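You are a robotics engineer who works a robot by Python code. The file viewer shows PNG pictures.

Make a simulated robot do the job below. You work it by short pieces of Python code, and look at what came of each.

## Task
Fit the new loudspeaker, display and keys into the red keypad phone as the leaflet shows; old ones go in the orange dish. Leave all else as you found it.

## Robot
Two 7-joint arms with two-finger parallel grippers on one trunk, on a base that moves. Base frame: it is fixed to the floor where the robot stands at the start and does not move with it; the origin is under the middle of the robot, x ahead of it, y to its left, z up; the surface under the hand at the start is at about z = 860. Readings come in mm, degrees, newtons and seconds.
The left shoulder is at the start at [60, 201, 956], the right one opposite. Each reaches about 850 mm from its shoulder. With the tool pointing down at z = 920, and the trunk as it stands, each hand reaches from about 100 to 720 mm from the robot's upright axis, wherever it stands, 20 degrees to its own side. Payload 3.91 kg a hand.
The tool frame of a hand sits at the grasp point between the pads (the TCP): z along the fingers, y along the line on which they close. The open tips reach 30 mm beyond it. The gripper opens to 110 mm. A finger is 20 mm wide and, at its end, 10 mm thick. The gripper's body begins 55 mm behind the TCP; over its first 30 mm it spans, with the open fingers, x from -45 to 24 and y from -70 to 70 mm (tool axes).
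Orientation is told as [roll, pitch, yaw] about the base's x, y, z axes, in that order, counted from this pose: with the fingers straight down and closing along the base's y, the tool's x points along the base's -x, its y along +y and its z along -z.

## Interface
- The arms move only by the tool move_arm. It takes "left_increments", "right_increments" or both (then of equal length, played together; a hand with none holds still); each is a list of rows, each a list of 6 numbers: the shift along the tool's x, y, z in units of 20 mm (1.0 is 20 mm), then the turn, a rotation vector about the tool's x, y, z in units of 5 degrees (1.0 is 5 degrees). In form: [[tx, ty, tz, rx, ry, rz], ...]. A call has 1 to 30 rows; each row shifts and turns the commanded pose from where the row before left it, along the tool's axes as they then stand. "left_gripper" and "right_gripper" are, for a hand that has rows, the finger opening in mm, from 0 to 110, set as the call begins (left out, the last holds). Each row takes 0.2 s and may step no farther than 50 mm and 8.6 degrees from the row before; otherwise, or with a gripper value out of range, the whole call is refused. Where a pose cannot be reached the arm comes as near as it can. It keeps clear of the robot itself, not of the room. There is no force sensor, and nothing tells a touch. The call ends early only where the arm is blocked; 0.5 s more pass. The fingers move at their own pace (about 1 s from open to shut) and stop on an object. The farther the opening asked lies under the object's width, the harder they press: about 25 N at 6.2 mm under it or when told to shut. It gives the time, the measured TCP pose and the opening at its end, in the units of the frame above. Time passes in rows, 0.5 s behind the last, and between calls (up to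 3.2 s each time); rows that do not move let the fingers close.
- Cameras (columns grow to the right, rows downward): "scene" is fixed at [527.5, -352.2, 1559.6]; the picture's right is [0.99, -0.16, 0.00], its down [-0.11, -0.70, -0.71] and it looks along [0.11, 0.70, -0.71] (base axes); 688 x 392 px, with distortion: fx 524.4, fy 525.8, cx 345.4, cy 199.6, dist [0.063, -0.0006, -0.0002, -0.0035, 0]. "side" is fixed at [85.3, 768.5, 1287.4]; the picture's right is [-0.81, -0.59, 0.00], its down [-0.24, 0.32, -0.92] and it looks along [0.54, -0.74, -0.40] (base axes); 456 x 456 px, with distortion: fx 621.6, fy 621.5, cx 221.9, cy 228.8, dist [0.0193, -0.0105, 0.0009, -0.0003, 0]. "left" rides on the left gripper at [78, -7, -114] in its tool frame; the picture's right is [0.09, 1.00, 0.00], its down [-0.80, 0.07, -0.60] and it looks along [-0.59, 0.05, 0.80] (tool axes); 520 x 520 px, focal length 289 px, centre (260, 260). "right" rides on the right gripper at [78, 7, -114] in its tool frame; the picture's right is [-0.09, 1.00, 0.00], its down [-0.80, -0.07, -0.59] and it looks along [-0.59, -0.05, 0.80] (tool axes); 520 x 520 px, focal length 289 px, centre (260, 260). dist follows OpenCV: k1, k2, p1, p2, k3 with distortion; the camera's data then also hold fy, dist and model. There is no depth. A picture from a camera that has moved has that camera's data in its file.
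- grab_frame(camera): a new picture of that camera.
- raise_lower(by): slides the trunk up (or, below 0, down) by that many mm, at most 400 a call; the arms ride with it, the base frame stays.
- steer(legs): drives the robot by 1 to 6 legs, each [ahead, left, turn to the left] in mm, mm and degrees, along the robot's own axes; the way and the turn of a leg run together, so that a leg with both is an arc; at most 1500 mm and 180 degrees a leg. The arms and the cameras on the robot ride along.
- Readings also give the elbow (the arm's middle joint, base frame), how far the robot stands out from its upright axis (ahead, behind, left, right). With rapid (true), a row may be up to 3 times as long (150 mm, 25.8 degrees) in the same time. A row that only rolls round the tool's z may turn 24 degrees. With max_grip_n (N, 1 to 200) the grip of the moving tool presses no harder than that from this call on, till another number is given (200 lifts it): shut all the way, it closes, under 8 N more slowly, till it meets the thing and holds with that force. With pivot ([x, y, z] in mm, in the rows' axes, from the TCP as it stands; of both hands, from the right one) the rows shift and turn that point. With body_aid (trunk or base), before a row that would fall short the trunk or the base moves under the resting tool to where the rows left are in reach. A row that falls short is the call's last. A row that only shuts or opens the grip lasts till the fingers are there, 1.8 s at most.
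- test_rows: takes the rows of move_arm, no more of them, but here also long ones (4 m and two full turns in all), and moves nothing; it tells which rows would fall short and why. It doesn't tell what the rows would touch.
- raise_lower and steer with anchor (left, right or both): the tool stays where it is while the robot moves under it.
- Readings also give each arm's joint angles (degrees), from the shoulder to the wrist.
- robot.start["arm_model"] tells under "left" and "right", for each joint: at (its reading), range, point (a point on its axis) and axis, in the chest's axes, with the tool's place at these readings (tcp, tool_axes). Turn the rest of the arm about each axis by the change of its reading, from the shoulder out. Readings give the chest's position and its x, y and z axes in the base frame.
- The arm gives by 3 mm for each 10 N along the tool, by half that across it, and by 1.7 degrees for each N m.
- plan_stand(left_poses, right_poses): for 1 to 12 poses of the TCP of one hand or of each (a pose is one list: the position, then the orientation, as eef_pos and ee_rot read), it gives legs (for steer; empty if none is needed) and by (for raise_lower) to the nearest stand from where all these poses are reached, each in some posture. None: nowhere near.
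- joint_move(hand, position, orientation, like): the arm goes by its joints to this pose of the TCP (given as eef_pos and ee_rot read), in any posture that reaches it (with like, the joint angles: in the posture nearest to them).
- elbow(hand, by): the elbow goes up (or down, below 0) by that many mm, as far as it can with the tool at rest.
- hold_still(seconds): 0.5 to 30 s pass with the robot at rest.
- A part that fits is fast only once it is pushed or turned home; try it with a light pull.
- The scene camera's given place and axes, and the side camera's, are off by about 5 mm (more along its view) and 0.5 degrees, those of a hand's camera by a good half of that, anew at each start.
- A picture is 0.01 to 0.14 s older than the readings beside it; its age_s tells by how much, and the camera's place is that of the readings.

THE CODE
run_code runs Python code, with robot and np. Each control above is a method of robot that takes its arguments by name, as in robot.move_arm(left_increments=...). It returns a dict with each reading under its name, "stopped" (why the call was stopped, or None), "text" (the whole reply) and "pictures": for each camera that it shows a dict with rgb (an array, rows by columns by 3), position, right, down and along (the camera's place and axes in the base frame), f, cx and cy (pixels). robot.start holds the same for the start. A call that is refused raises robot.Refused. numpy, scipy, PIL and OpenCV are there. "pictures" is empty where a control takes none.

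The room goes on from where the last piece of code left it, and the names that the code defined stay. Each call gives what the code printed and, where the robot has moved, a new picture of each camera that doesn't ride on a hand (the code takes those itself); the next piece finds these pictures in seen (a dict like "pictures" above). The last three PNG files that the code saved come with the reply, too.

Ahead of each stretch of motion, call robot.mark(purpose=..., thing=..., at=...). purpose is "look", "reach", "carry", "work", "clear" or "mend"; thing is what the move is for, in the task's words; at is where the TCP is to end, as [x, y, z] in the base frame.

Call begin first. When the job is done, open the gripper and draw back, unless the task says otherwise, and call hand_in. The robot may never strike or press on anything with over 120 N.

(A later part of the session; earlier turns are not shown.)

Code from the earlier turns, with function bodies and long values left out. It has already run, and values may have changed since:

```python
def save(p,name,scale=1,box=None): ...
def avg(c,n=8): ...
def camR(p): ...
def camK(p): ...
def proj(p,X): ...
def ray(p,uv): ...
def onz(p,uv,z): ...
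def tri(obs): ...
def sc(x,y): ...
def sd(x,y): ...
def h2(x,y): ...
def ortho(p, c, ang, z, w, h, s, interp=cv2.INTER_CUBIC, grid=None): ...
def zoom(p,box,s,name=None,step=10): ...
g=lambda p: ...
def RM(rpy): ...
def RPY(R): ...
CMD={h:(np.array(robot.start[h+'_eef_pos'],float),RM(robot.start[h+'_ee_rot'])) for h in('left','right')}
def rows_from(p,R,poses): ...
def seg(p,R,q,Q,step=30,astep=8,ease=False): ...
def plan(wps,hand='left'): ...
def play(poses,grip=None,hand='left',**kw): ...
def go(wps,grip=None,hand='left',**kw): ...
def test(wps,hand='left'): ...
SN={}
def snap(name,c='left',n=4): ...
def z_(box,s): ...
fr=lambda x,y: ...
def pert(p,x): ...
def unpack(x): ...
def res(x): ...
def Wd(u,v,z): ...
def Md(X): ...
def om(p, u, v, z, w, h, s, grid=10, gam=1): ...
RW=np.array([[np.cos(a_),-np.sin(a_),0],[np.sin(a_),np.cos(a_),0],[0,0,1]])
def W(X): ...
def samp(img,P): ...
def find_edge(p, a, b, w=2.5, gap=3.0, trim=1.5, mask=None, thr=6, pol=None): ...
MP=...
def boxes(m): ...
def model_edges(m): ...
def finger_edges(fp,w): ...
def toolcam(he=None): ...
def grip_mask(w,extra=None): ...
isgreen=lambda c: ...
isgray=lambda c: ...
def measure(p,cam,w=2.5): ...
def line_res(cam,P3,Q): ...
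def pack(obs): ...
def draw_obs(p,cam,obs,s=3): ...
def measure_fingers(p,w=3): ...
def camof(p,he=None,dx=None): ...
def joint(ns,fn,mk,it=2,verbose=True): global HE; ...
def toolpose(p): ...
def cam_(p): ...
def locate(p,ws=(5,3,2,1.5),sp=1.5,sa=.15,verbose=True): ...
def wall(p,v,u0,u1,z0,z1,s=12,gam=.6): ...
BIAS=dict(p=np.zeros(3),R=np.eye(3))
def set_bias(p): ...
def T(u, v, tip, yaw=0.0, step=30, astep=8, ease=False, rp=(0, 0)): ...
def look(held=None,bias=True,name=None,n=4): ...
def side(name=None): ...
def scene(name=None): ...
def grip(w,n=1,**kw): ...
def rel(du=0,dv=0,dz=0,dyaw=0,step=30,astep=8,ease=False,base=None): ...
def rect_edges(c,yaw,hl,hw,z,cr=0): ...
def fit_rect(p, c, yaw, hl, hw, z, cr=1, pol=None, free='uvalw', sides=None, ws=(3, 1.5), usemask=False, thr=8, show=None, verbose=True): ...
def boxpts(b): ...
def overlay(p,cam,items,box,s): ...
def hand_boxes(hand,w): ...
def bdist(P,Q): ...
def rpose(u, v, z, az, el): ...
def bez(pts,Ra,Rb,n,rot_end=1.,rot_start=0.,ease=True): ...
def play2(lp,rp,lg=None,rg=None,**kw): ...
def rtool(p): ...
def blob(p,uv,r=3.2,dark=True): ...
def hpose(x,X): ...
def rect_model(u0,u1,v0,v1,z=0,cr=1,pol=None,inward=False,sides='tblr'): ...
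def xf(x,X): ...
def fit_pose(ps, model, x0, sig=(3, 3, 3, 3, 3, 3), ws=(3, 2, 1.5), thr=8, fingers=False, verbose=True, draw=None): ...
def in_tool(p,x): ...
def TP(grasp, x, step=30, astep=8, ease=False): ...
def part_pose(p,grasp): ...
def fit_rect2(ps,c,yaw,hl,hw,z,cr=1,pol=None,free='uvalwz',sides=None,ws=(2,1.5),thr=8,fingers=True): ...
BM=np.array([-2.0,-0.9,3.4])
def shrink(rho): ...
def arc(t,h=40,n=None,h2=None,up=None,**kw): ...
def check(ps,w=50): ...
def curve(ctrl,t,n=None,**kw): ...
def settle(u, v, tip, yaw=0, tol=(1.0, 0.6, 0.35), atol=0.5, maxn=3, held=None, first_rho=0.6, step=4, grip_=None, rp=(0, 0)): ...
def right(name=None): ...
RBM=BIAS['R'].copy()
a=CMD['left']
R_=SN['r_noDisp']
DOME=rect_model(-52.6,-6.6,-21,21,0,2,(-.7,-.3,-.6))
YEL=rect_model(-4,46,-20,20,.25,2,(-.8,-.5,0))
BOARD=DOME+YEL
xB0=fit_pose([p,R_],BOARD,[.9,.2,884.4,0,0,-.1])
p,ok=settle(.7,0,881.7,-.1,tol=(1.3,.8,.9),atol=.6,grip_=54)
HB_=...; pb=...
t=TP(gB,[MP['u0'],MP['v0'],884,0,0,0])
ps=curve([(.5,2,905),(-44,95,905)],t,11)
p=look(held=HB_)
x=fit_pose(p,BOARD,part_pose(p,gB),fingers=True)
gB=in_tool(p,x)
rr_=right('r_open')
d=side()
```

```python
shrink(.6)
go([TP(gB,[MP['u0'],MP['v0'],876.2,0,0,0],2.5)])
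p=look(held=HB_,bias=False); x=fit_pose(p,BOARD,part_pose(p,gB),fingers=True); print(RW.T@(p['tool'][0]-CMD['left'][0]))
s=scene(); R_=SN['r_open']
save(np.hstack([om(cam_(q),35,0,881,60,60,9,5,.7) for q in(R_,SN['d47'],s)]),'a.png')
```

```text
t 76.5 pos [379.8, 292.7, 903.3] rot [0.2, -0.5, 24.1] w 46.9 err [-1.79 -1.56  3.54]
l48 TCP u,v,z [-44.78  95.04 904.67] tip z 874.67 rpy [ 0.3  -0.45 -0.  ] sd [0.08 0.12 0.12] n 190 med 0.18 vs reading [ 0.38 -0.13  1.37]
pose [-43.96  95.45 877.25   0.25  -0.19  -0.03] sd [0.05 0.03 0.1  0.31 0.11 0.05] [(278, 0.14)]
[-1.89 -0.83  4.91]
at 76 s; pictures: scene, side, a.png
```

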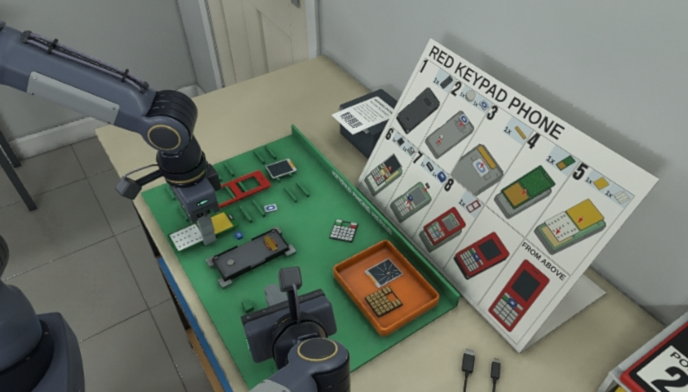

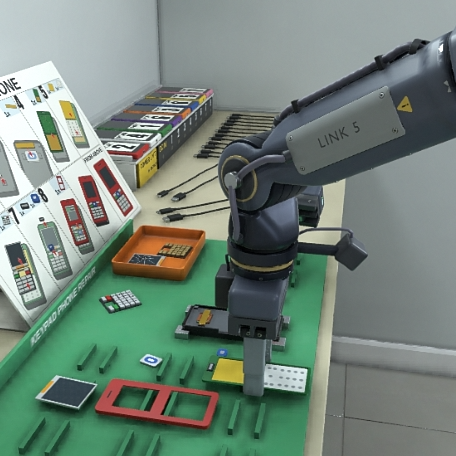

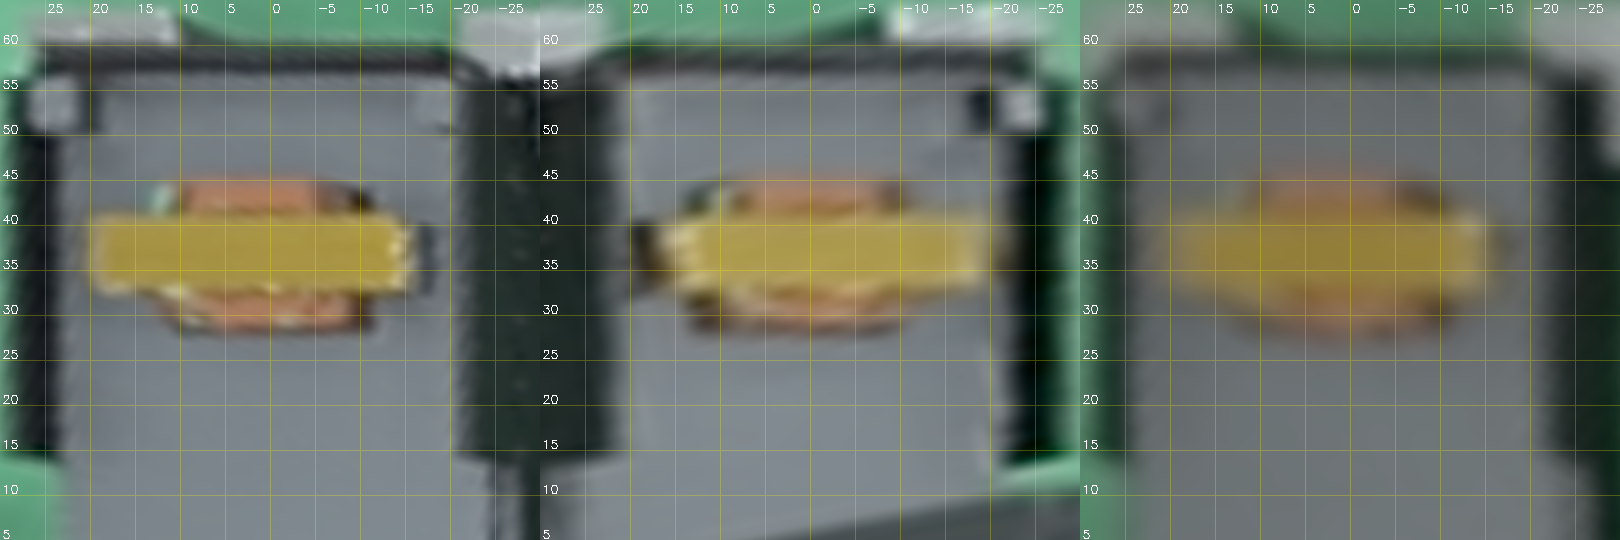

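```python
robot.mark(purpose='clear',thing='main board',at=[float(x) for x in W([-44,95,925])])
go([rel(dz=.8)]); a=CMD['left']
play([a,a,(a[0]+[0,0,6],a[1]),(a[0]+[0,0,16],a[1])],grip=56)
p=look(); xBp=fit_pose(p,BOARD,[-44,95.4,877.2,0,0,0],fingers=True)
shrink(0); BIAS['R']=RBM.copy()
t=T(37,0,893,-90); ps=curve([(-44,95,915),(37,10,920)],t,14,rot_end=.95)
rw=np.array(rows_from(*CMD['left'],ps)); print(np.linalg.norm(rw[:,3:],axis=1).max()*5)
if check(ps) and np.linalg.norm(rw[:,3:],axis=1).max()*5<=8.6:
    robot.mark(purpose='reach',thing='gold strip over the loudspeaker',at=[float(x) for x in W([37,0,912])])
    play(ps,grip=22); p=look(n=8); save(g(p),'a.png',2.5,(0,0,520,330))
```

```text
t 76.7 pos [379.8, 292.6, 903.3] rot [0.5, -0.5, 24.2] w 46.9 err [-1.79 -1.66  2.74]
t 78.2 pos [378.4, 291.0, 916.6] rot [0.5, -0.4, 24.2] w 55.8 err [-3.19 -3.26  0.04]
l49 TCP u,v,z [-46.16  95.09 918.96] tip z 888.96 rpy [ 0.35 -0.4   0.02] sd [0.11 0.13 0.13] n 187 med 0.17 vs reading [0.97 0.91 2.36]
  bias [-3.27 -0.77  2.4 ] [ 0.2   0.06 -0.14]
pose [-44.11  95.69 877.39  -0.08   0.05  -0.11] sd [0.06 0.03 0.13 0.37 0.14 0.05] [(261, 0.16)]
8.91611811228863
gap to right hand 92; every row is in reach
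at 78 s; pictures: scene, side
```

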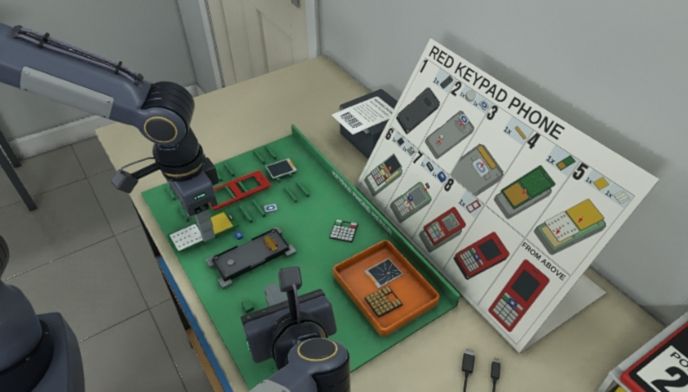

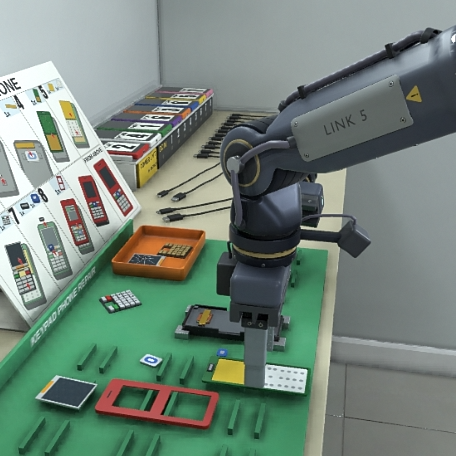

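```python
ps=curve([(-44,95,915),(37,10,920)],t,15)
robot.mark(purpose='reach',thing='gold strip over the loudspeaker',at=[float(x) for x in W([37,0,912])])
play(ps,grip=22); p=look(n=8); rr_=right(); save(g(p),'a.png',2.5,(0,0,520,330))
save(np.hstack([om(camof(p),37,0,882,56,50,14,5,.7),om(cam_(SN['r_open']),37,0,882,56,50,14,5,.7)]),'b.png'); zoom(g(rr_),(260,70,345,160),12,'c.png')
```

```text
t 81.6 pos [492.7, 239.1, 922.3] rot [0.0, 0.0, -65.6] w 21.8 err [-2.28 -1.61  2.7 ]
l50 TCP u,v,z [ 35.97  -0.97 924.16] tip z 894.16 rpy [  0.02   0.17 -89.86] sd [0.07 0.11 0.1 ] n 207 med 0.09 vs reading [-0.29 -1.32  1.86]
  bias [-3.03 -1.87  4.56] [ 0.2   0.06 -0.08]
at 82 s; pictures: scene, side, a.png, b.png, c.png
```

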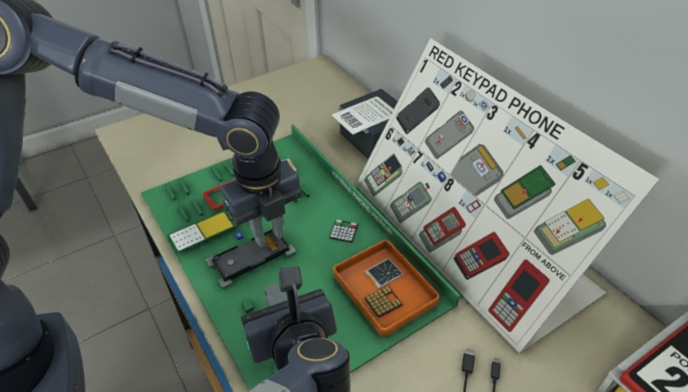

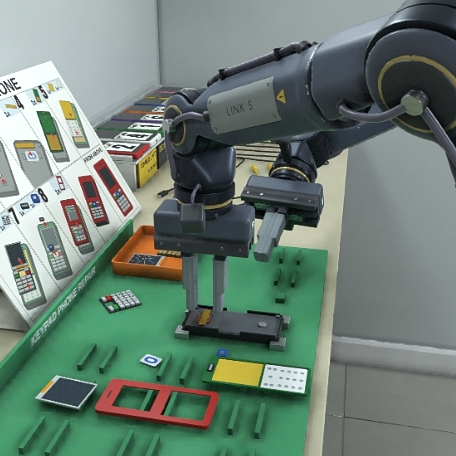

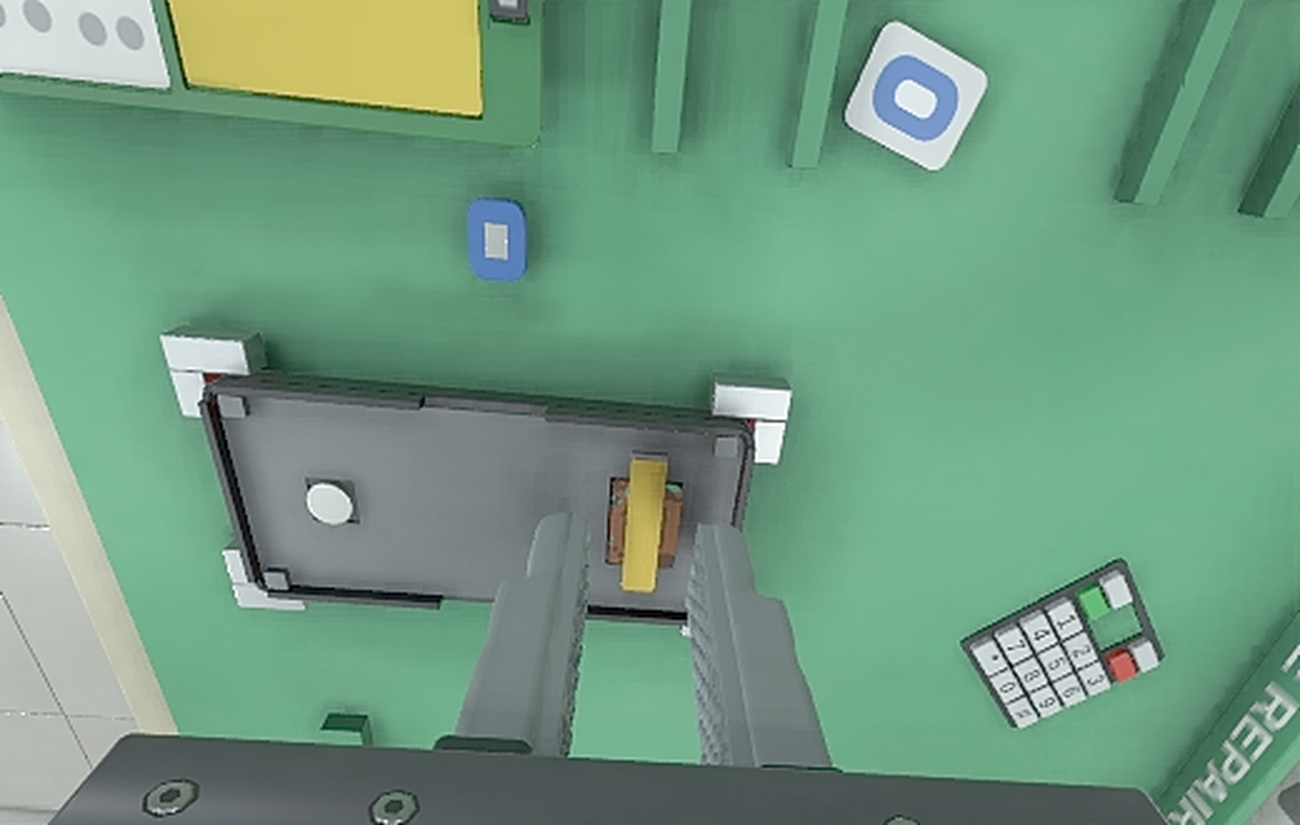

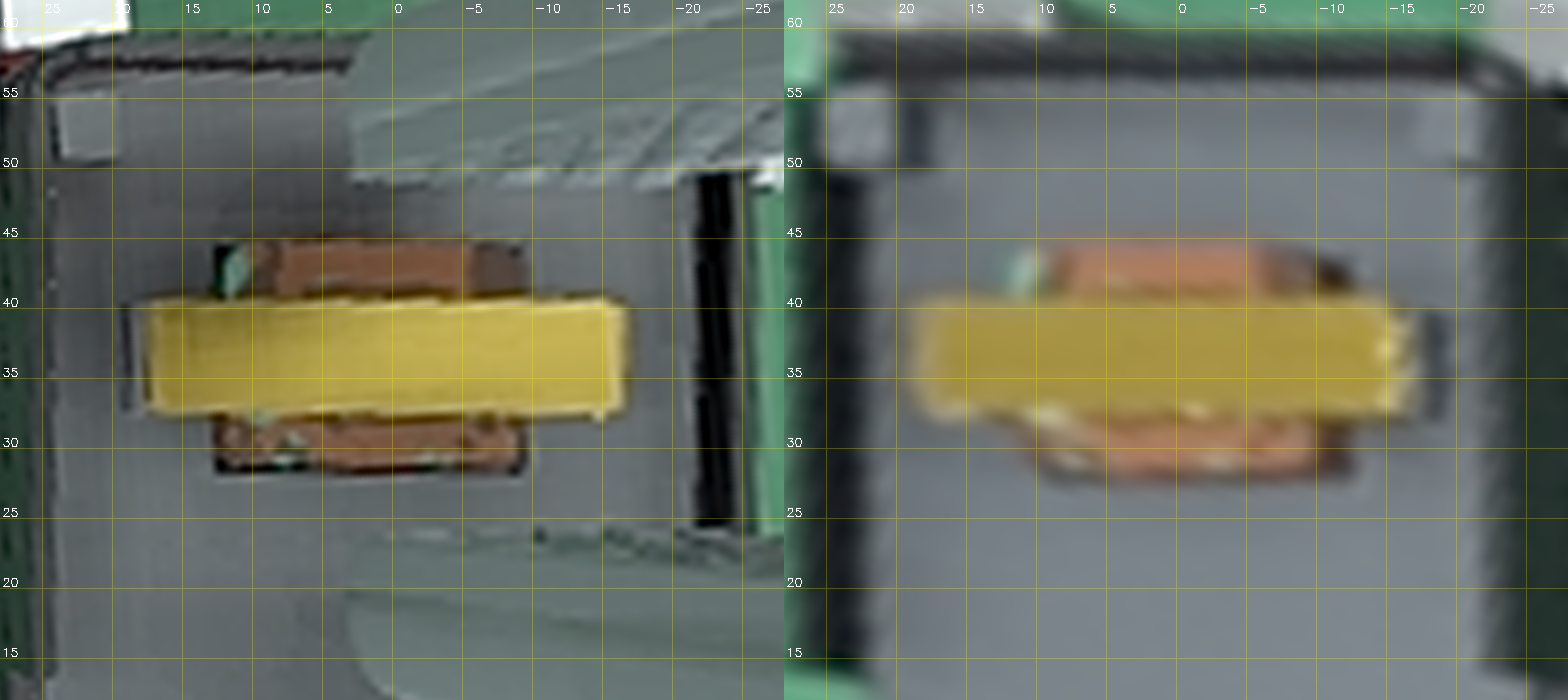

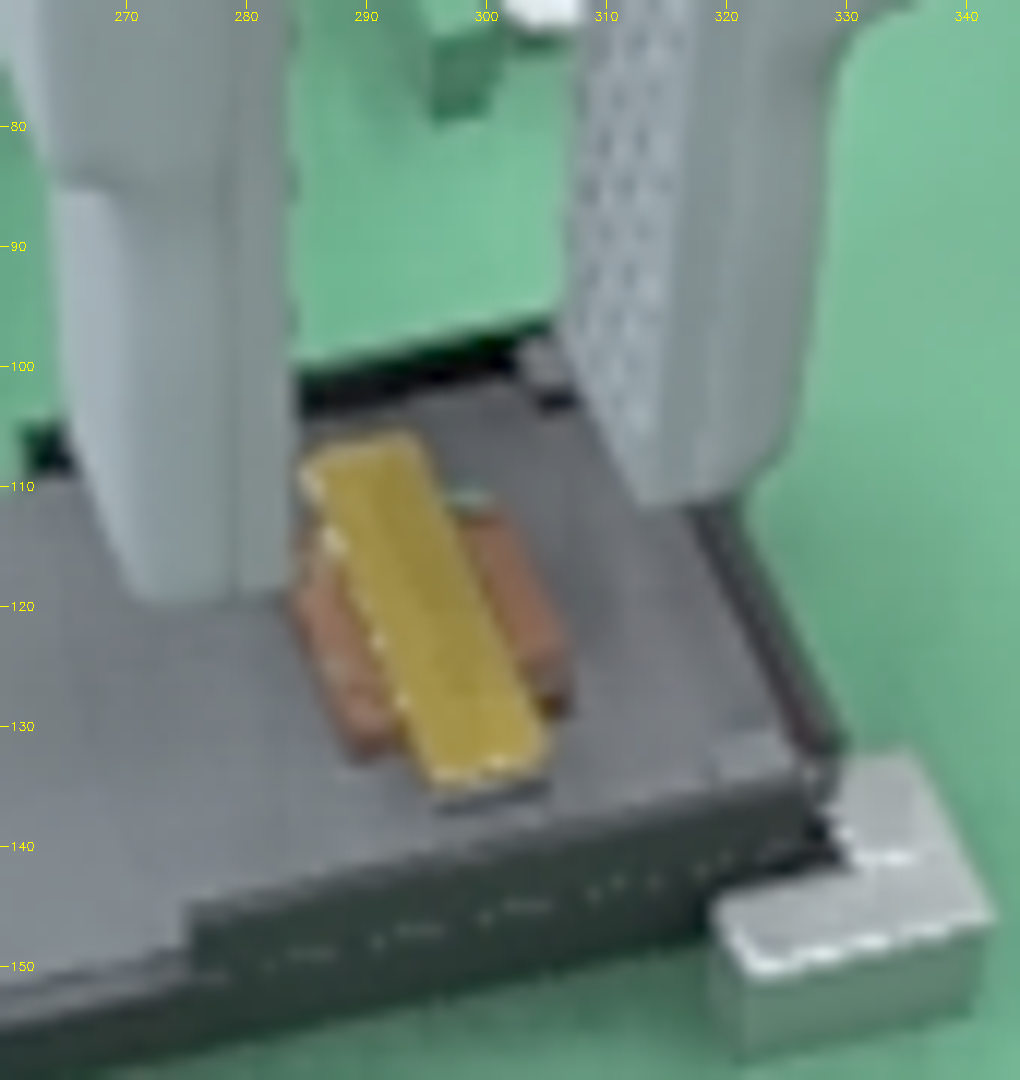

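```python
R_=SN['r_open']; D_=SN['d47']; l47=SN['l47']
print('strip'); fit_rect2([p,R_,D_],(36.5,.6),0,4,17,882,1,(-.6,-.6,.5),'uvalwz',ws=(2,1.5,1.2))
print('new spk'); 
for ps_ in ([p,SN['r2'],SN['r_open'],SN['l21'],SN['l1']],):
    xs=fit_rect2(ps_,(78.3,85.4),-13,11,8,870.3,2.5,(-.7,-.1,-.6),'uvalwz',ws=(2.5,1.5,1.2))
print('motor',Md(tri([(camof(p),blob(p,(330/2.5-.5,502/2.5-.5),9,False)),(camof(l47),blob(l47,(224/2.5-.5,566/2.5-.5),9,False))])[0]))
a=zoom(g(p),(232,170,285,245),13); b=zoom(g(R_),(275,95,318,145),19.5)
save(np.hstack([a,b]),'a.png')
save(np.hstack([om(cam_(q),-33,0,879.5,56,60,9,5,.7) for q in(p,l47,R_)]),'b.png')
save(np.hstack([om(cam_(q),78,85,xs['z'],36,36,14,5,.8) for q in(p,SN['r2'],SN['l21'])]),'c.png')
```

```text
strip
rect {'u': 36.51, 'v': 0.49, 'a': 0.07, 'l': 4.03, 'w': 16.86, 'z': 882.18} [(76, 0.15), (41, 0.25), (22, 0.19)]
new spk
rect {'u': 79.45, 'v': 84.96, 'a': -17.07, 'l': 11.03, 'w': 8.04, 'z': 870.4} [(87, 0.05), (44, 0.16), (30, 0.28), (31, 0.1), (31, 0.09)]
motor [-35.76   0.82 881.86]
at 82 s; pictures: a.png, b.png, c.png
```

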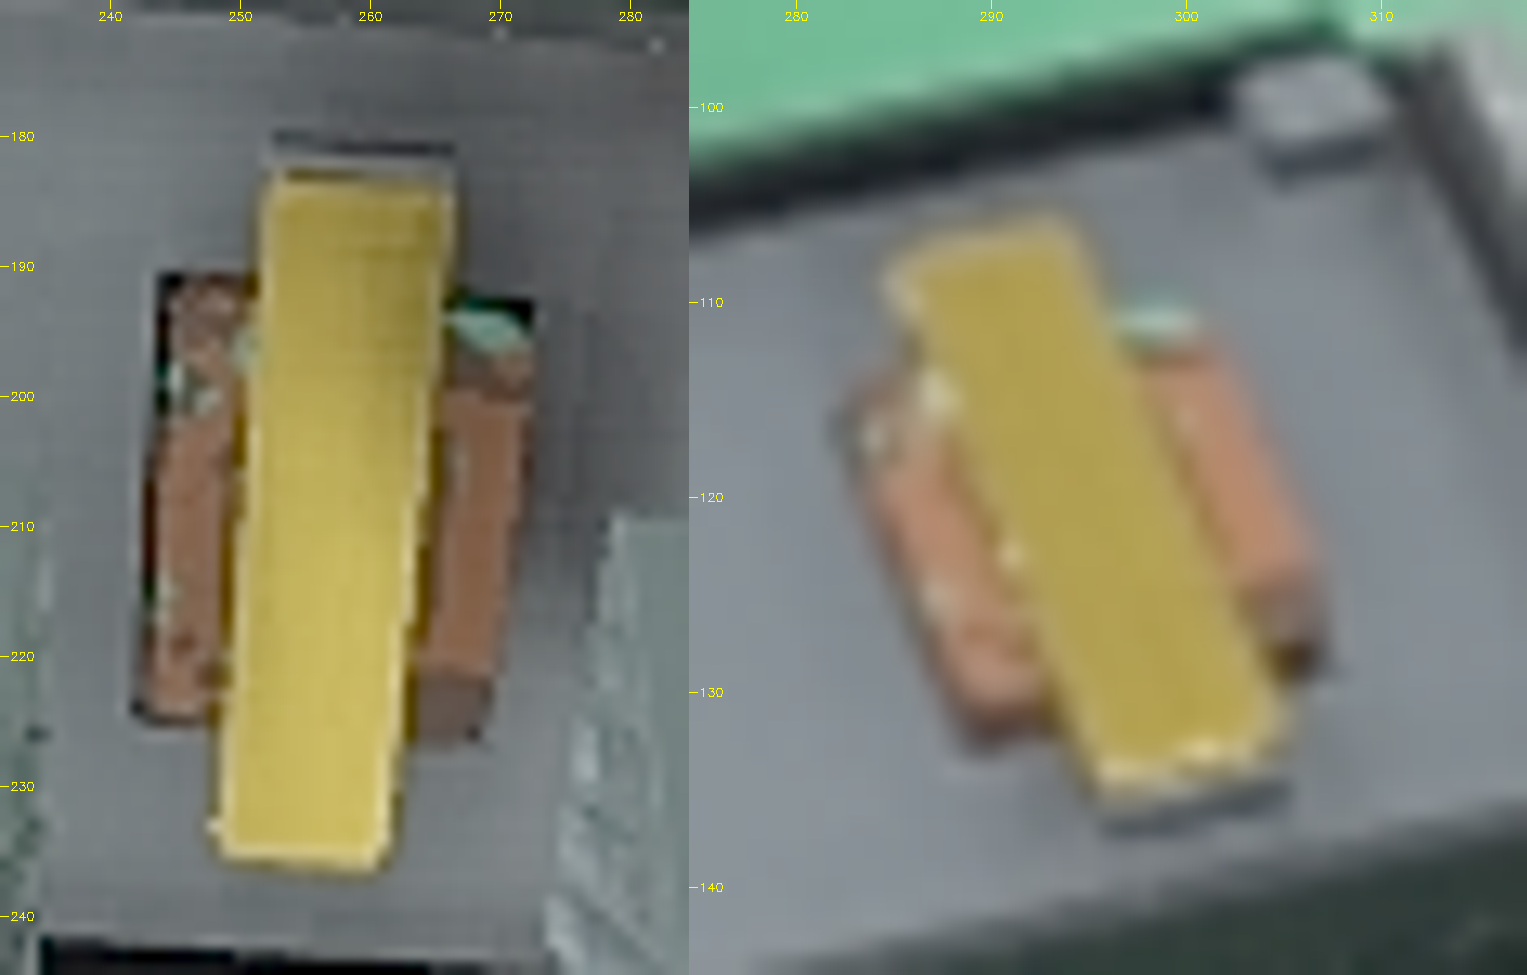

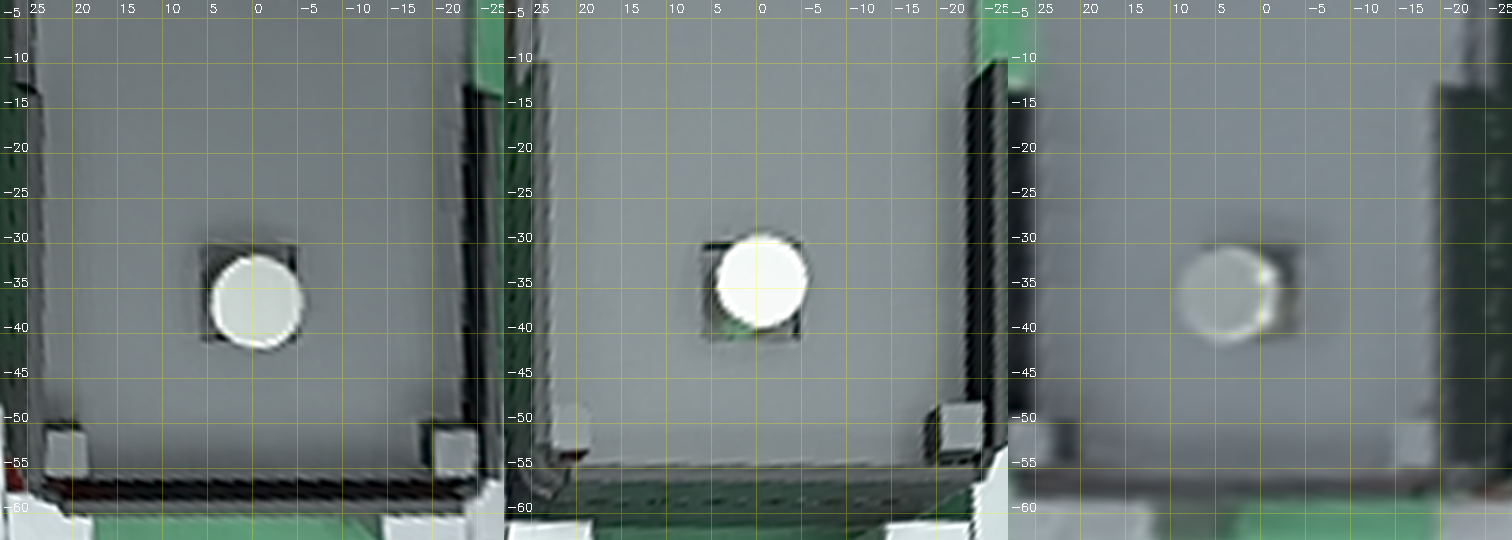

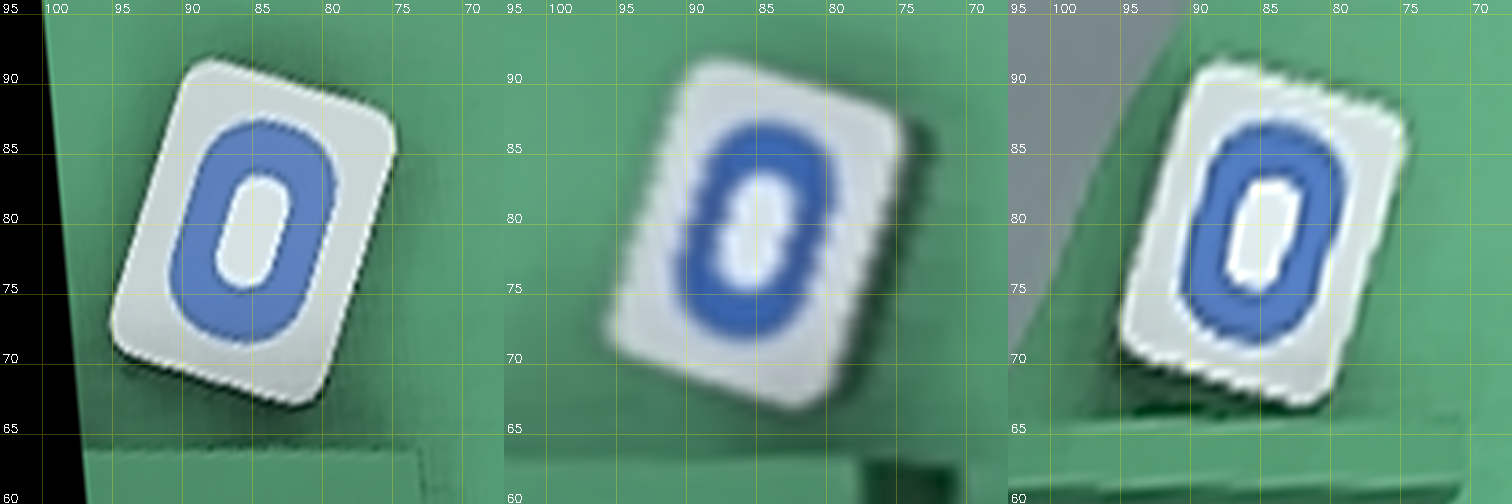

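```python
shrink(.5)
go([T(36.5,.5,885,-90,5)],grip=13); p=look()
shrink(.8)
go([T(36.5,.5,880.7,-90,2)]); p=look(bias=False); print(RW.T@(p['tool'][0]-CMD['left'][0])); rr_=right()
save(np.hstack([zoom(g(p),(220,180,295,265),10),zoom(g(rr_),(265,85,340,170),10)]),'a.png')
```

```text
t 82.7 pos [490.5, 240.7, 914.0] rot [0.3, -0.3, -66.0] w 12.7 err [-4.09 -0.92  2.98]
l51 TCP u,v,z [ 35.16   1.71 915.59] tip z 885.59 rpy [  0.33  -0.19 -90.17] sd [0.06 0.1  0.1 ] n 213 med 0.09 vs reading [ 0.26 -1.    1.59]
  bias [-3.85 -0.18  4.57] [ 0.01 -0.27 -0.25]
t 83.5 pos [493.7, 238.7, 909.3] rot [-0.2, -0.1, -65.9] w 12.6 err [-2.21 -2.34  2.94]
l52 TCP u,v,z [ 35.94  -0.   911.52] tip z 881.52 rpy [ -0.15   0.14 -90.2 ] sd [0.06 0.09 0.1 ] n 212 med 0.09 vs reading [-1.08  0.42  2.22]
[-4.05 -0.83  5.16]
at 84 s; pictures: scene, side, a.png
```

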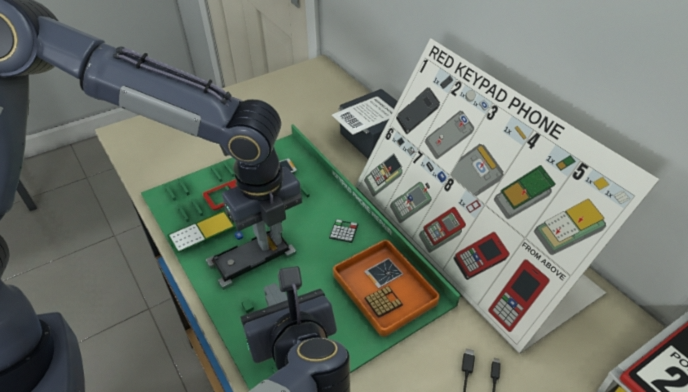

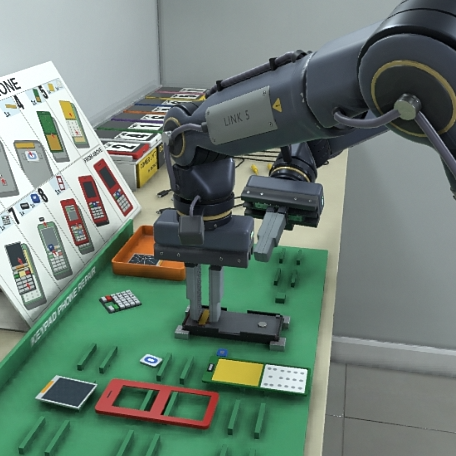

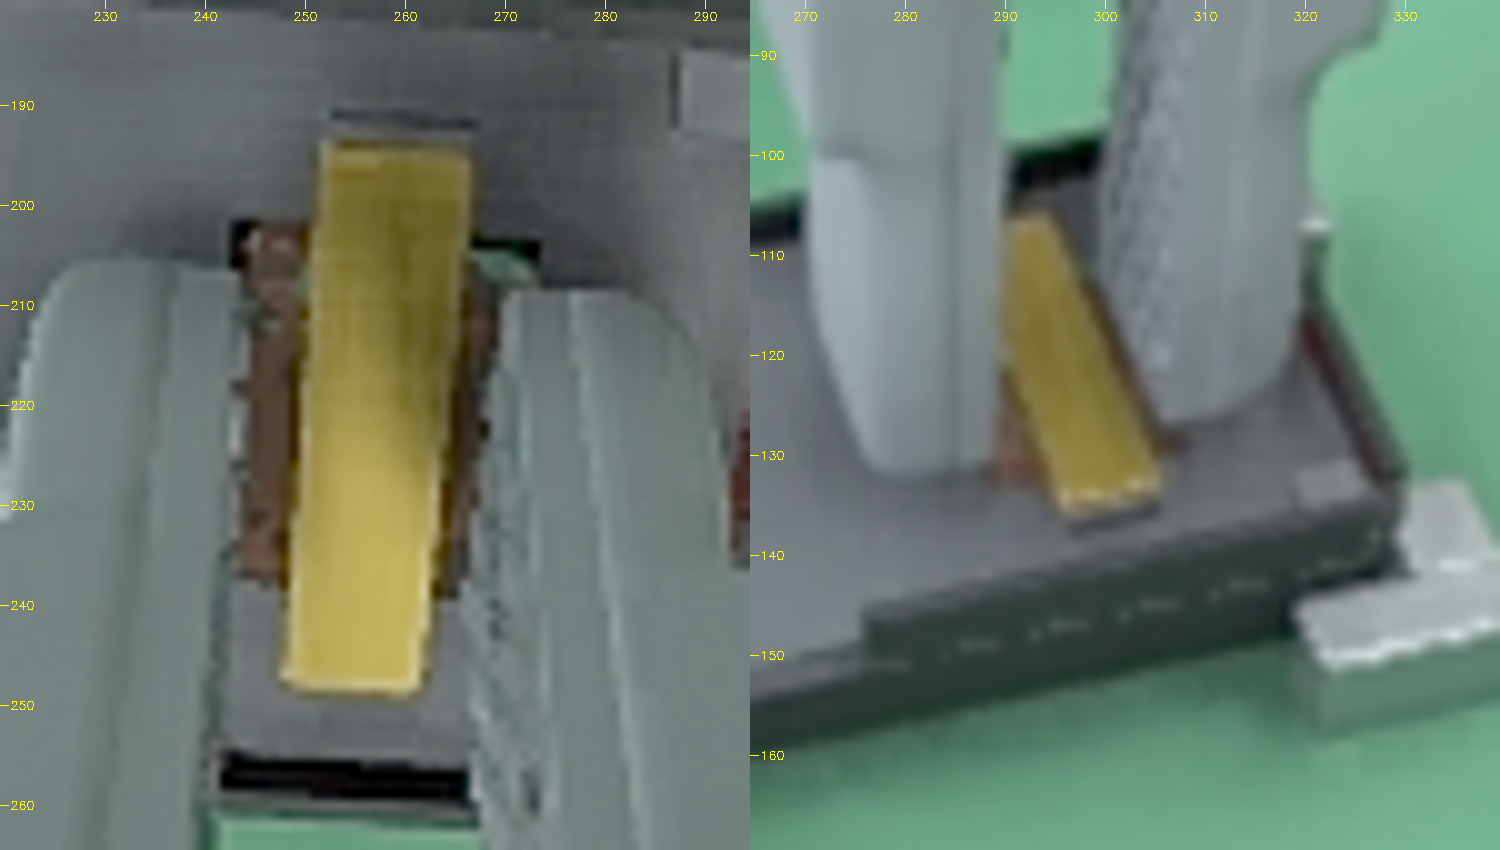

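```python
go([rel(dz=-.5)],grip=0,max_grip_n=12); grip(0)
pa=look(bias=False); print(RW.T@(pa['tool'][0]-CMD['left'][0]))
STRIP=rect_model(-4.03,4.03,-16.9,16.9,0,1,(-.6,-.6,.5))
xS0=fit_pose(pa,STRIP,[36.5,.5,882.2,0,0,0],sig=(2,2,.2,.5,.5,2))
robot.mark(purpose='work',thing='gold strip: lift it off',at=[float(x) for x in W([36.5,.5,917])])
go([rel(dz=5,step=1.3)]); pb=look(); rr_=right()
save(np.hstack([zoom(g(pa),(225,180,290,265),9),zoom(g(pb),(225,180,290,265),9),zoom(g(rr_),(265,85,340,170),9)]),'a.png')
```

```text
t 84.3 pos [494.2, 238.3, 910.5] rot [-0.3, 0.0, -65.9] w 7.2 err [-1.71 -2.74  4.64]
t 84.6 pos [494.2, 238.3, 910.5] rot [-0.3, 0.0, -65.9] w 7.4 err [-1.71 -2.74  4.64]
l53 TCP u,v,z [ 37.25  -0.68 911.52] tip z 881.52 rpy [ -0.21   0.25 -90.17] sd [0.06 0.09 0.1 ] n 209 med 0.12 vs reading [-0.06  0.31  1.02]
[-2.73 -1.51  5.66]
pose [ 37.56   0.44 882.17   0.21   0.01   1.7 ] sd [0.06 0.15 0.2  0.41 0.5  0.33] [(45, 0.2)]
t 85.7 pos [495.3, 239.4, 913.6] rot [-0.3, 0.0, -65.9] w 7.4 err [-0.61 -1.64  2.74]
l54 TCP u,v,z [ 38.07  -0.8  915.05] tip z 885.05 rpy [ -0.16   0.16 -90.16] sd [0.06 0.1  0.1 ] n 205 med 0.08 vs reading [-0.69 -0.37  1.45]
  bias [-1.91 -1.62  4.19] [ 0.16 -0.1  -0.41]
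at 86 s; pictures: scene, side, a.png
```

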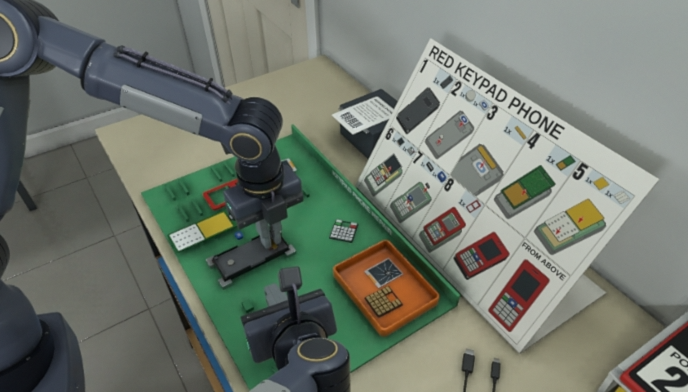

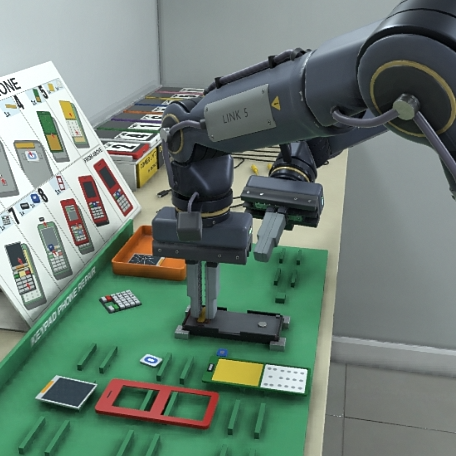

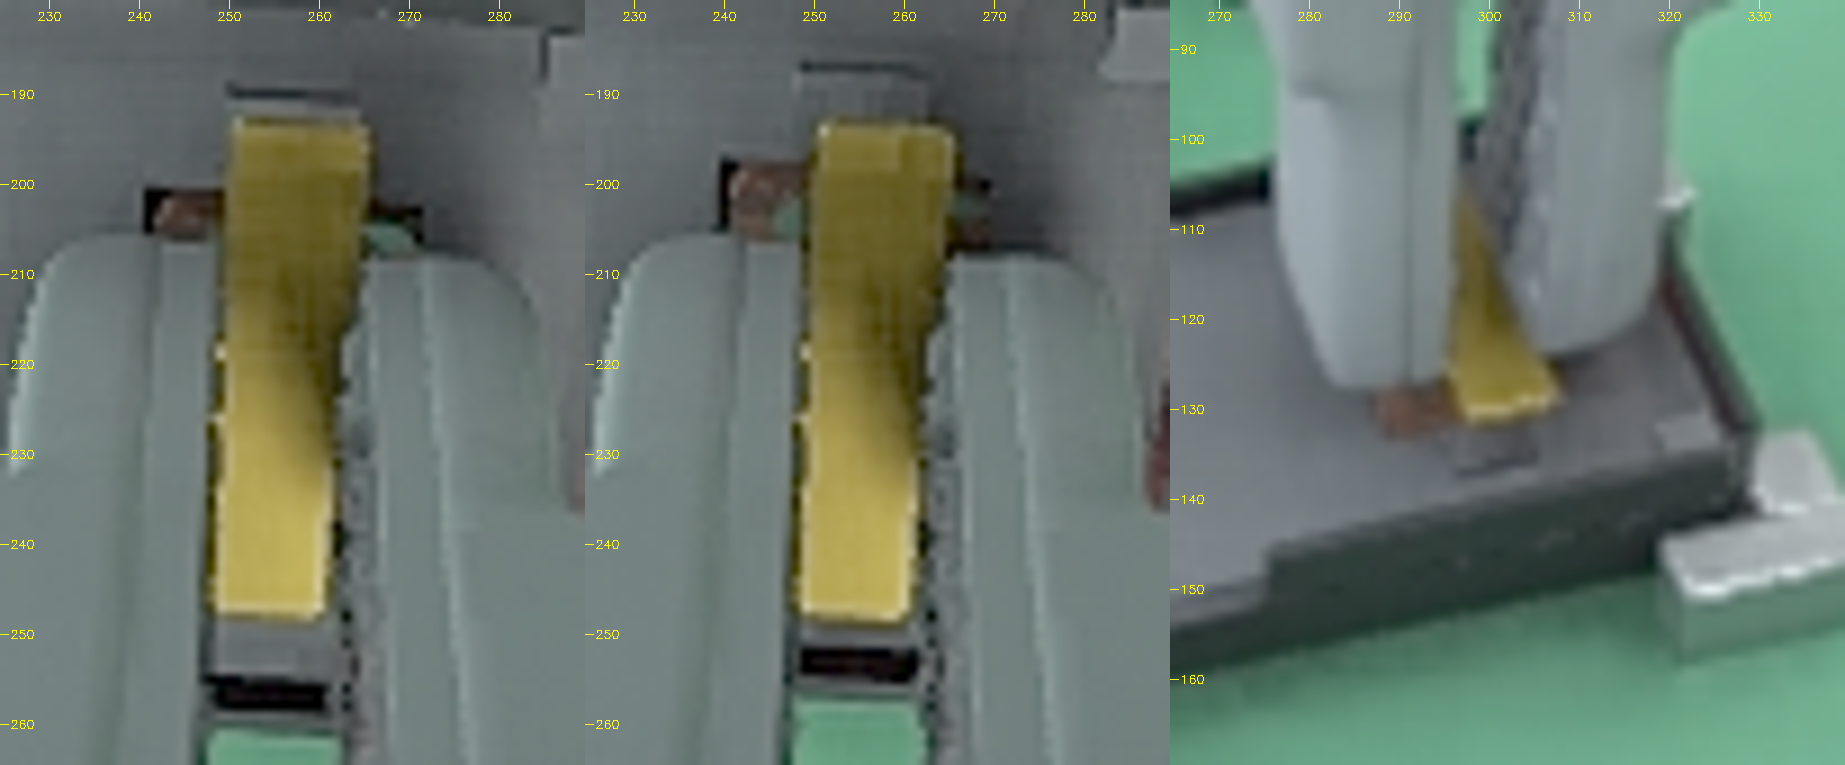

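```python
BM90=np.array([-2.9,-1.2,4.3]); BM0=BM.copy(); BM=BM90
robot.mark(purpose='carry',thing='gold strip: set it aside on the mat',at=[float(x) for x in W([33,54,897.5])])
shrink(.3); t=T(33,53,871,-90); ps=curve([(38,0,900),(33,53,905),(33,53,888)],t,7)
play(ps); p=look()
shrink(.8); go([T(33,53,866.8,-90,2)]); p=look(bias=False); print(RW.T@(p['tool'][0]-CMD['left'][0]))
zoom(g(p),(200,160,320,280),7,'a.png')
```

```text
t 87.6 pos [468.7, 286.7, 899.1] rot [0.0, -0.2, -65.5] w 7.4 err [-1.49 -1.46  2.37]
l55 TCP u,v,z [ 32.63  53.56 900.91] tip z 870.91 rpy [ -0.03  -0.12 -89.68] sd [0.04 0.07 0.06] n 275 med 0.13 vs reading [-1.02 -0.03  1.81]
  bias [-2.97 -0.77  4.17] [ 0.04 -0.07 -0.09]
t 88.3 pos [468.5, 286.1, 897.3] rot [0.0, -0.3, -65.9] w 7.4 err [-2.2  -1.77  4.7 ]
l56 TCP u,v,z [ 33.27  53.1  897.73] tip z 867.73 rpy [  0.06  -0.28 -90.18] sd [0.04 0.07 0.06] n 259 med 0.13 vs reading [ 0.04 -0.03  0.43]
[-2.68 -0.75  5.13]
at 88 s; pictures: scene, side, a.png
```

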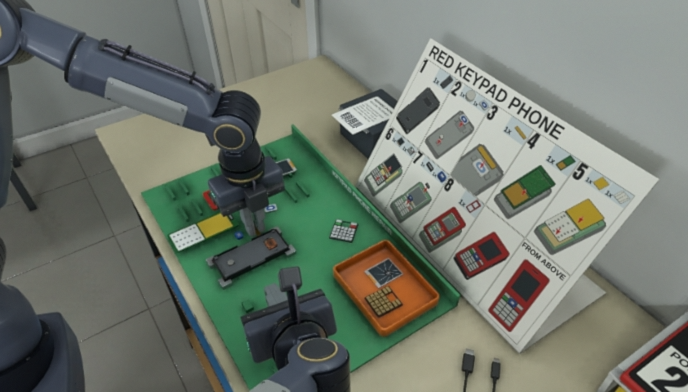

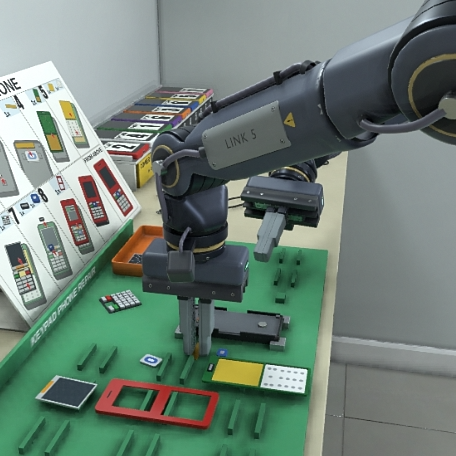

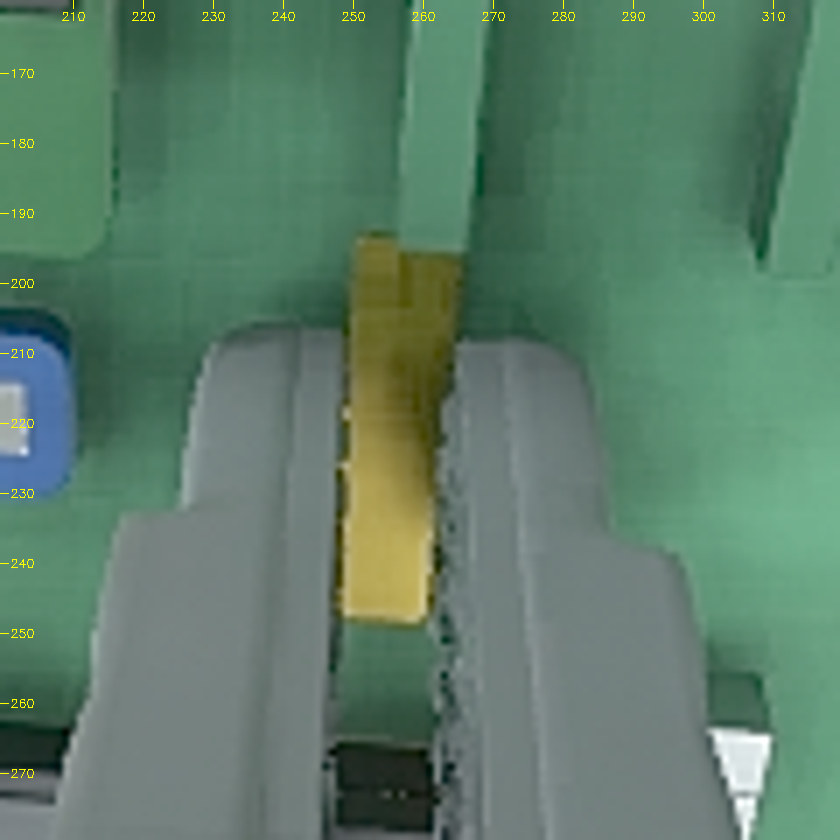

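```python
robot.mark(purpose='clear',thing='gold strip',at=[float(x) for x in W([33,53,915])])
a=CMD['left']; play([(a[0]+[0,0,.6],a[1])]*2+[(a[0]+[0,0,6],a[1]),(a[0]+[0,0,20],a[1])],grip=14)
robot.mark(purpose='reach',thing='old loudspeaker',at=[float(x) for x in W([36.3,.6,910])])
shrink(.2); t=T(36.2,.6,886.5,-90); ps=curve([(33,48,900),(36.2,.6,903)],t,6)
play(ps,grip=19.5); p=look(n=8); rr_=right()
save(np.hstack([om(camof(p),37,0,881.4,50,50,14,5,.7),om(cam_(rr_),37,0,881.4,50,50,14,5,.7)]),'b.png')
save(om(camof(p),25,55,868.5,60,60,10,5,.7),'a.png')
xSt=fit_pose(p,STRIP,[33.5,54.2,868.4,0,0,0],sig=(2,2,.1,.1,.1,3))
```

```text
t 89.9 pos [468.1, 286.8, 914.3] rot [0.0, -0.2, -65.9] w 14.1 err [-2.6  -1.07  1.7 ]
t 91.4 pos [493.8, 239.0, 914.0] rot [-0.1, -0.2, -65.9] w 19.0 err [-0.94 -2.52  1.78]
l57 TCP u,v,z [ 35.99  -1.15 915.78] tip z 885.78 rpy [ -0.09  -0.12 -90.23] sd [0.06 0.1  0.1 ] n 202 med 0.09 vs reading [-1.24 -0.96  1.78]
  bias [-3.13 -2.88  3.56] [-0.08  0.01 -0.32]
pose [ 33.17  53.89 868.38   0.     0.    -0.39] sd [0.04 0.08 0.1  0.1  0.1  0.23] [(81, 0.18)]
at 91 s; pictures: scene, side, b.png, a.png
```

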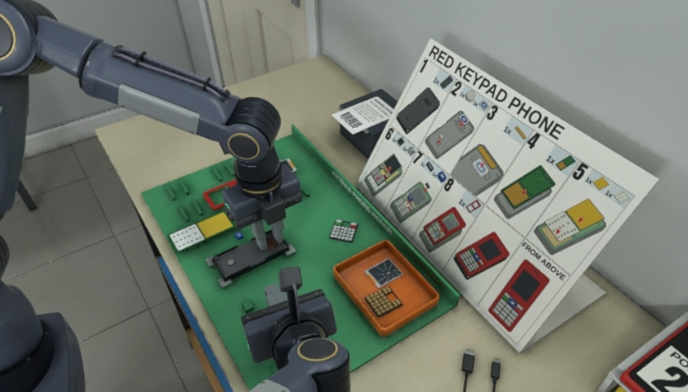

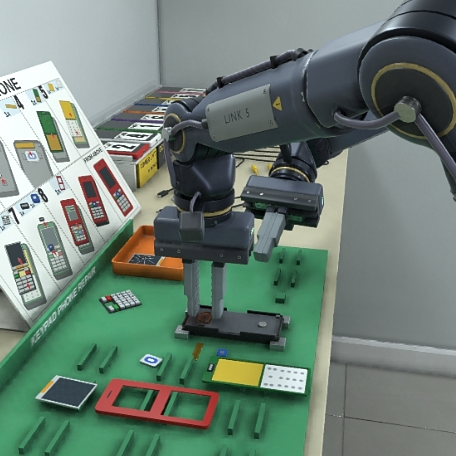

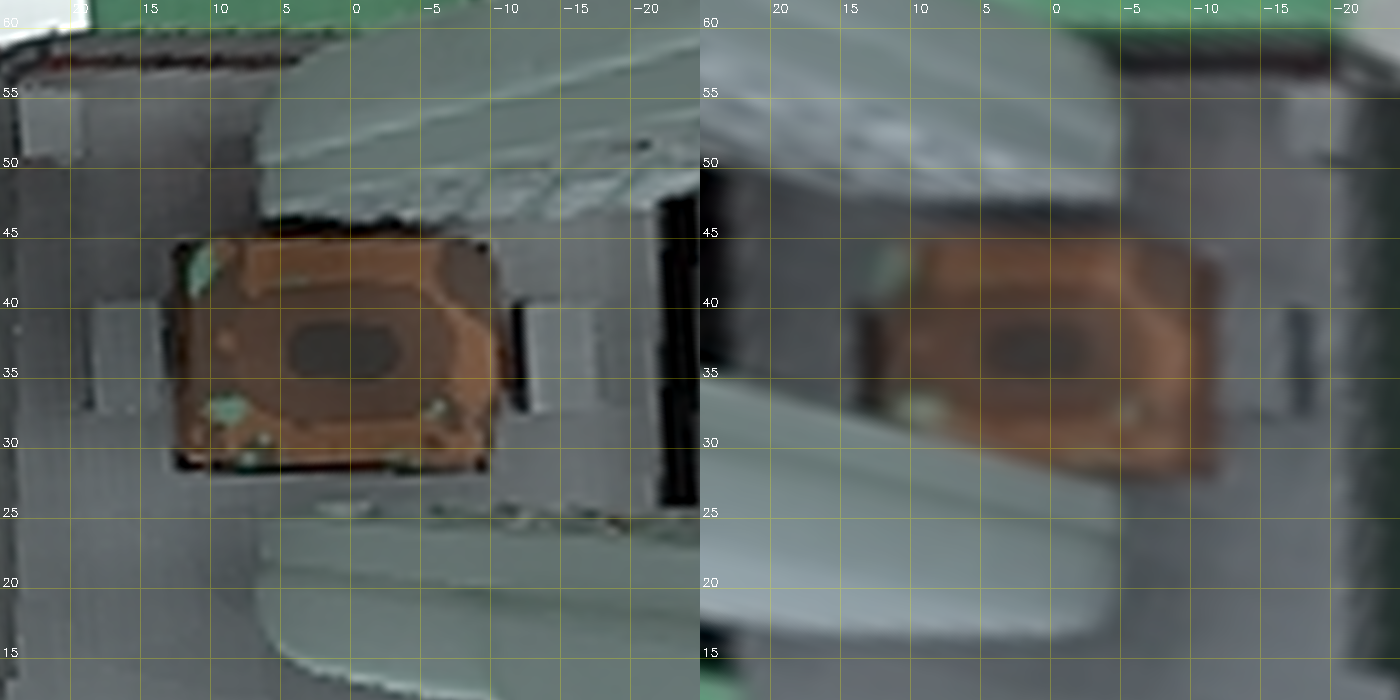

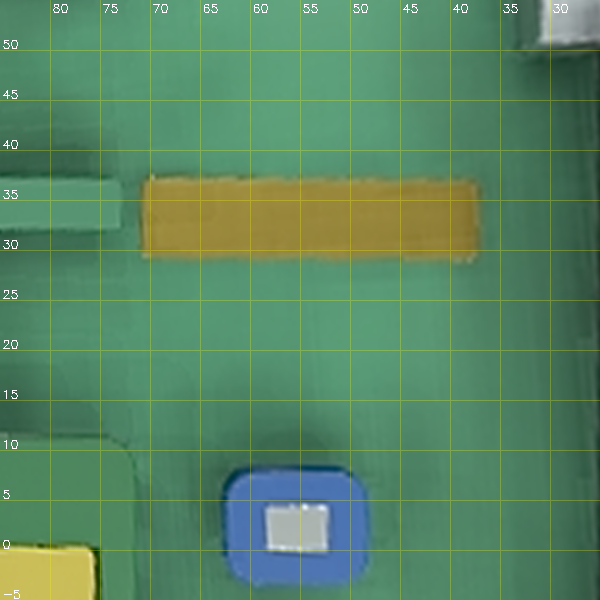

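```python
p,ok=settle(36.7,.5,880.0,-90,tol=(.7,1.3,.65),atol=1,step=3,first_rho=.7)
if ok:
    grip(0,max_grip_n=10); pa=look(bias=False)
    robot.mark(purpose='work',thing='old loudspeaker: lift it out',at=[float(x) for x in W([36.7,.5,916])])
    go([rel(dz=5,step=1.3)]); pb=look(); rr_=right()
    save(np.hstack([zoom(g(pa),(225,180,290,265),9),zoom(g(pb),(225,180,290,265),9),zoom(g(rr_),(265,85,340,170),9)]),'a.png')
```

```text
t 92.4 pos [491.9, 241.2, 907.8] rot [-0.1, 0.3, -65.6] w 19.0 err [-2.97 -1.63  1.58]
l58 TCP u,v,z [ 36.94   1.38 910.25] tip z 880.25 rpy [  0.05   0.3  -89.82] sd [0.06 0.09 0.09] n 220 med 0.10 vs reading [ 0.56 -1.22  2.45]
  bias [-2.82 -1.5   4.03] [ 0.23 -0.04 -0.13]
t 93.2 pos [492.0, 241.2, 907.7] rot [-0.2, 0.0, -65.6] w 15.4 err [-2.87 -1.63  1.48]
l59 TCP u,v,z [ 36.97   1.46 910.05] tip z 880.05 rpy [  0.02   0.11 -89.78] sd [0.06 0.09 0.09] n 221 med 0.08 vs reading [ 0.49 -1.09  2.35]
t 94.1 pos [494.0, 241.4, 912.7] rot [-0.1, 0.0, -65.6] w 15.4 err [-0.87 -1.43  1.48]
l60 TCP u,v,z [ 37.85   1.51 914.79] tip z 884.79 rpy [  0.01   0.22 -89.72] sd [0.06 0.09 0.09] n 220 med 0.08 vs reading [-0.53 -0.41  2.09]
  bias [-1.9  -1.37  3.57] [ 0.15  0.01 -0.04]
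at 94 s; pictures: scene, side, a.png
```

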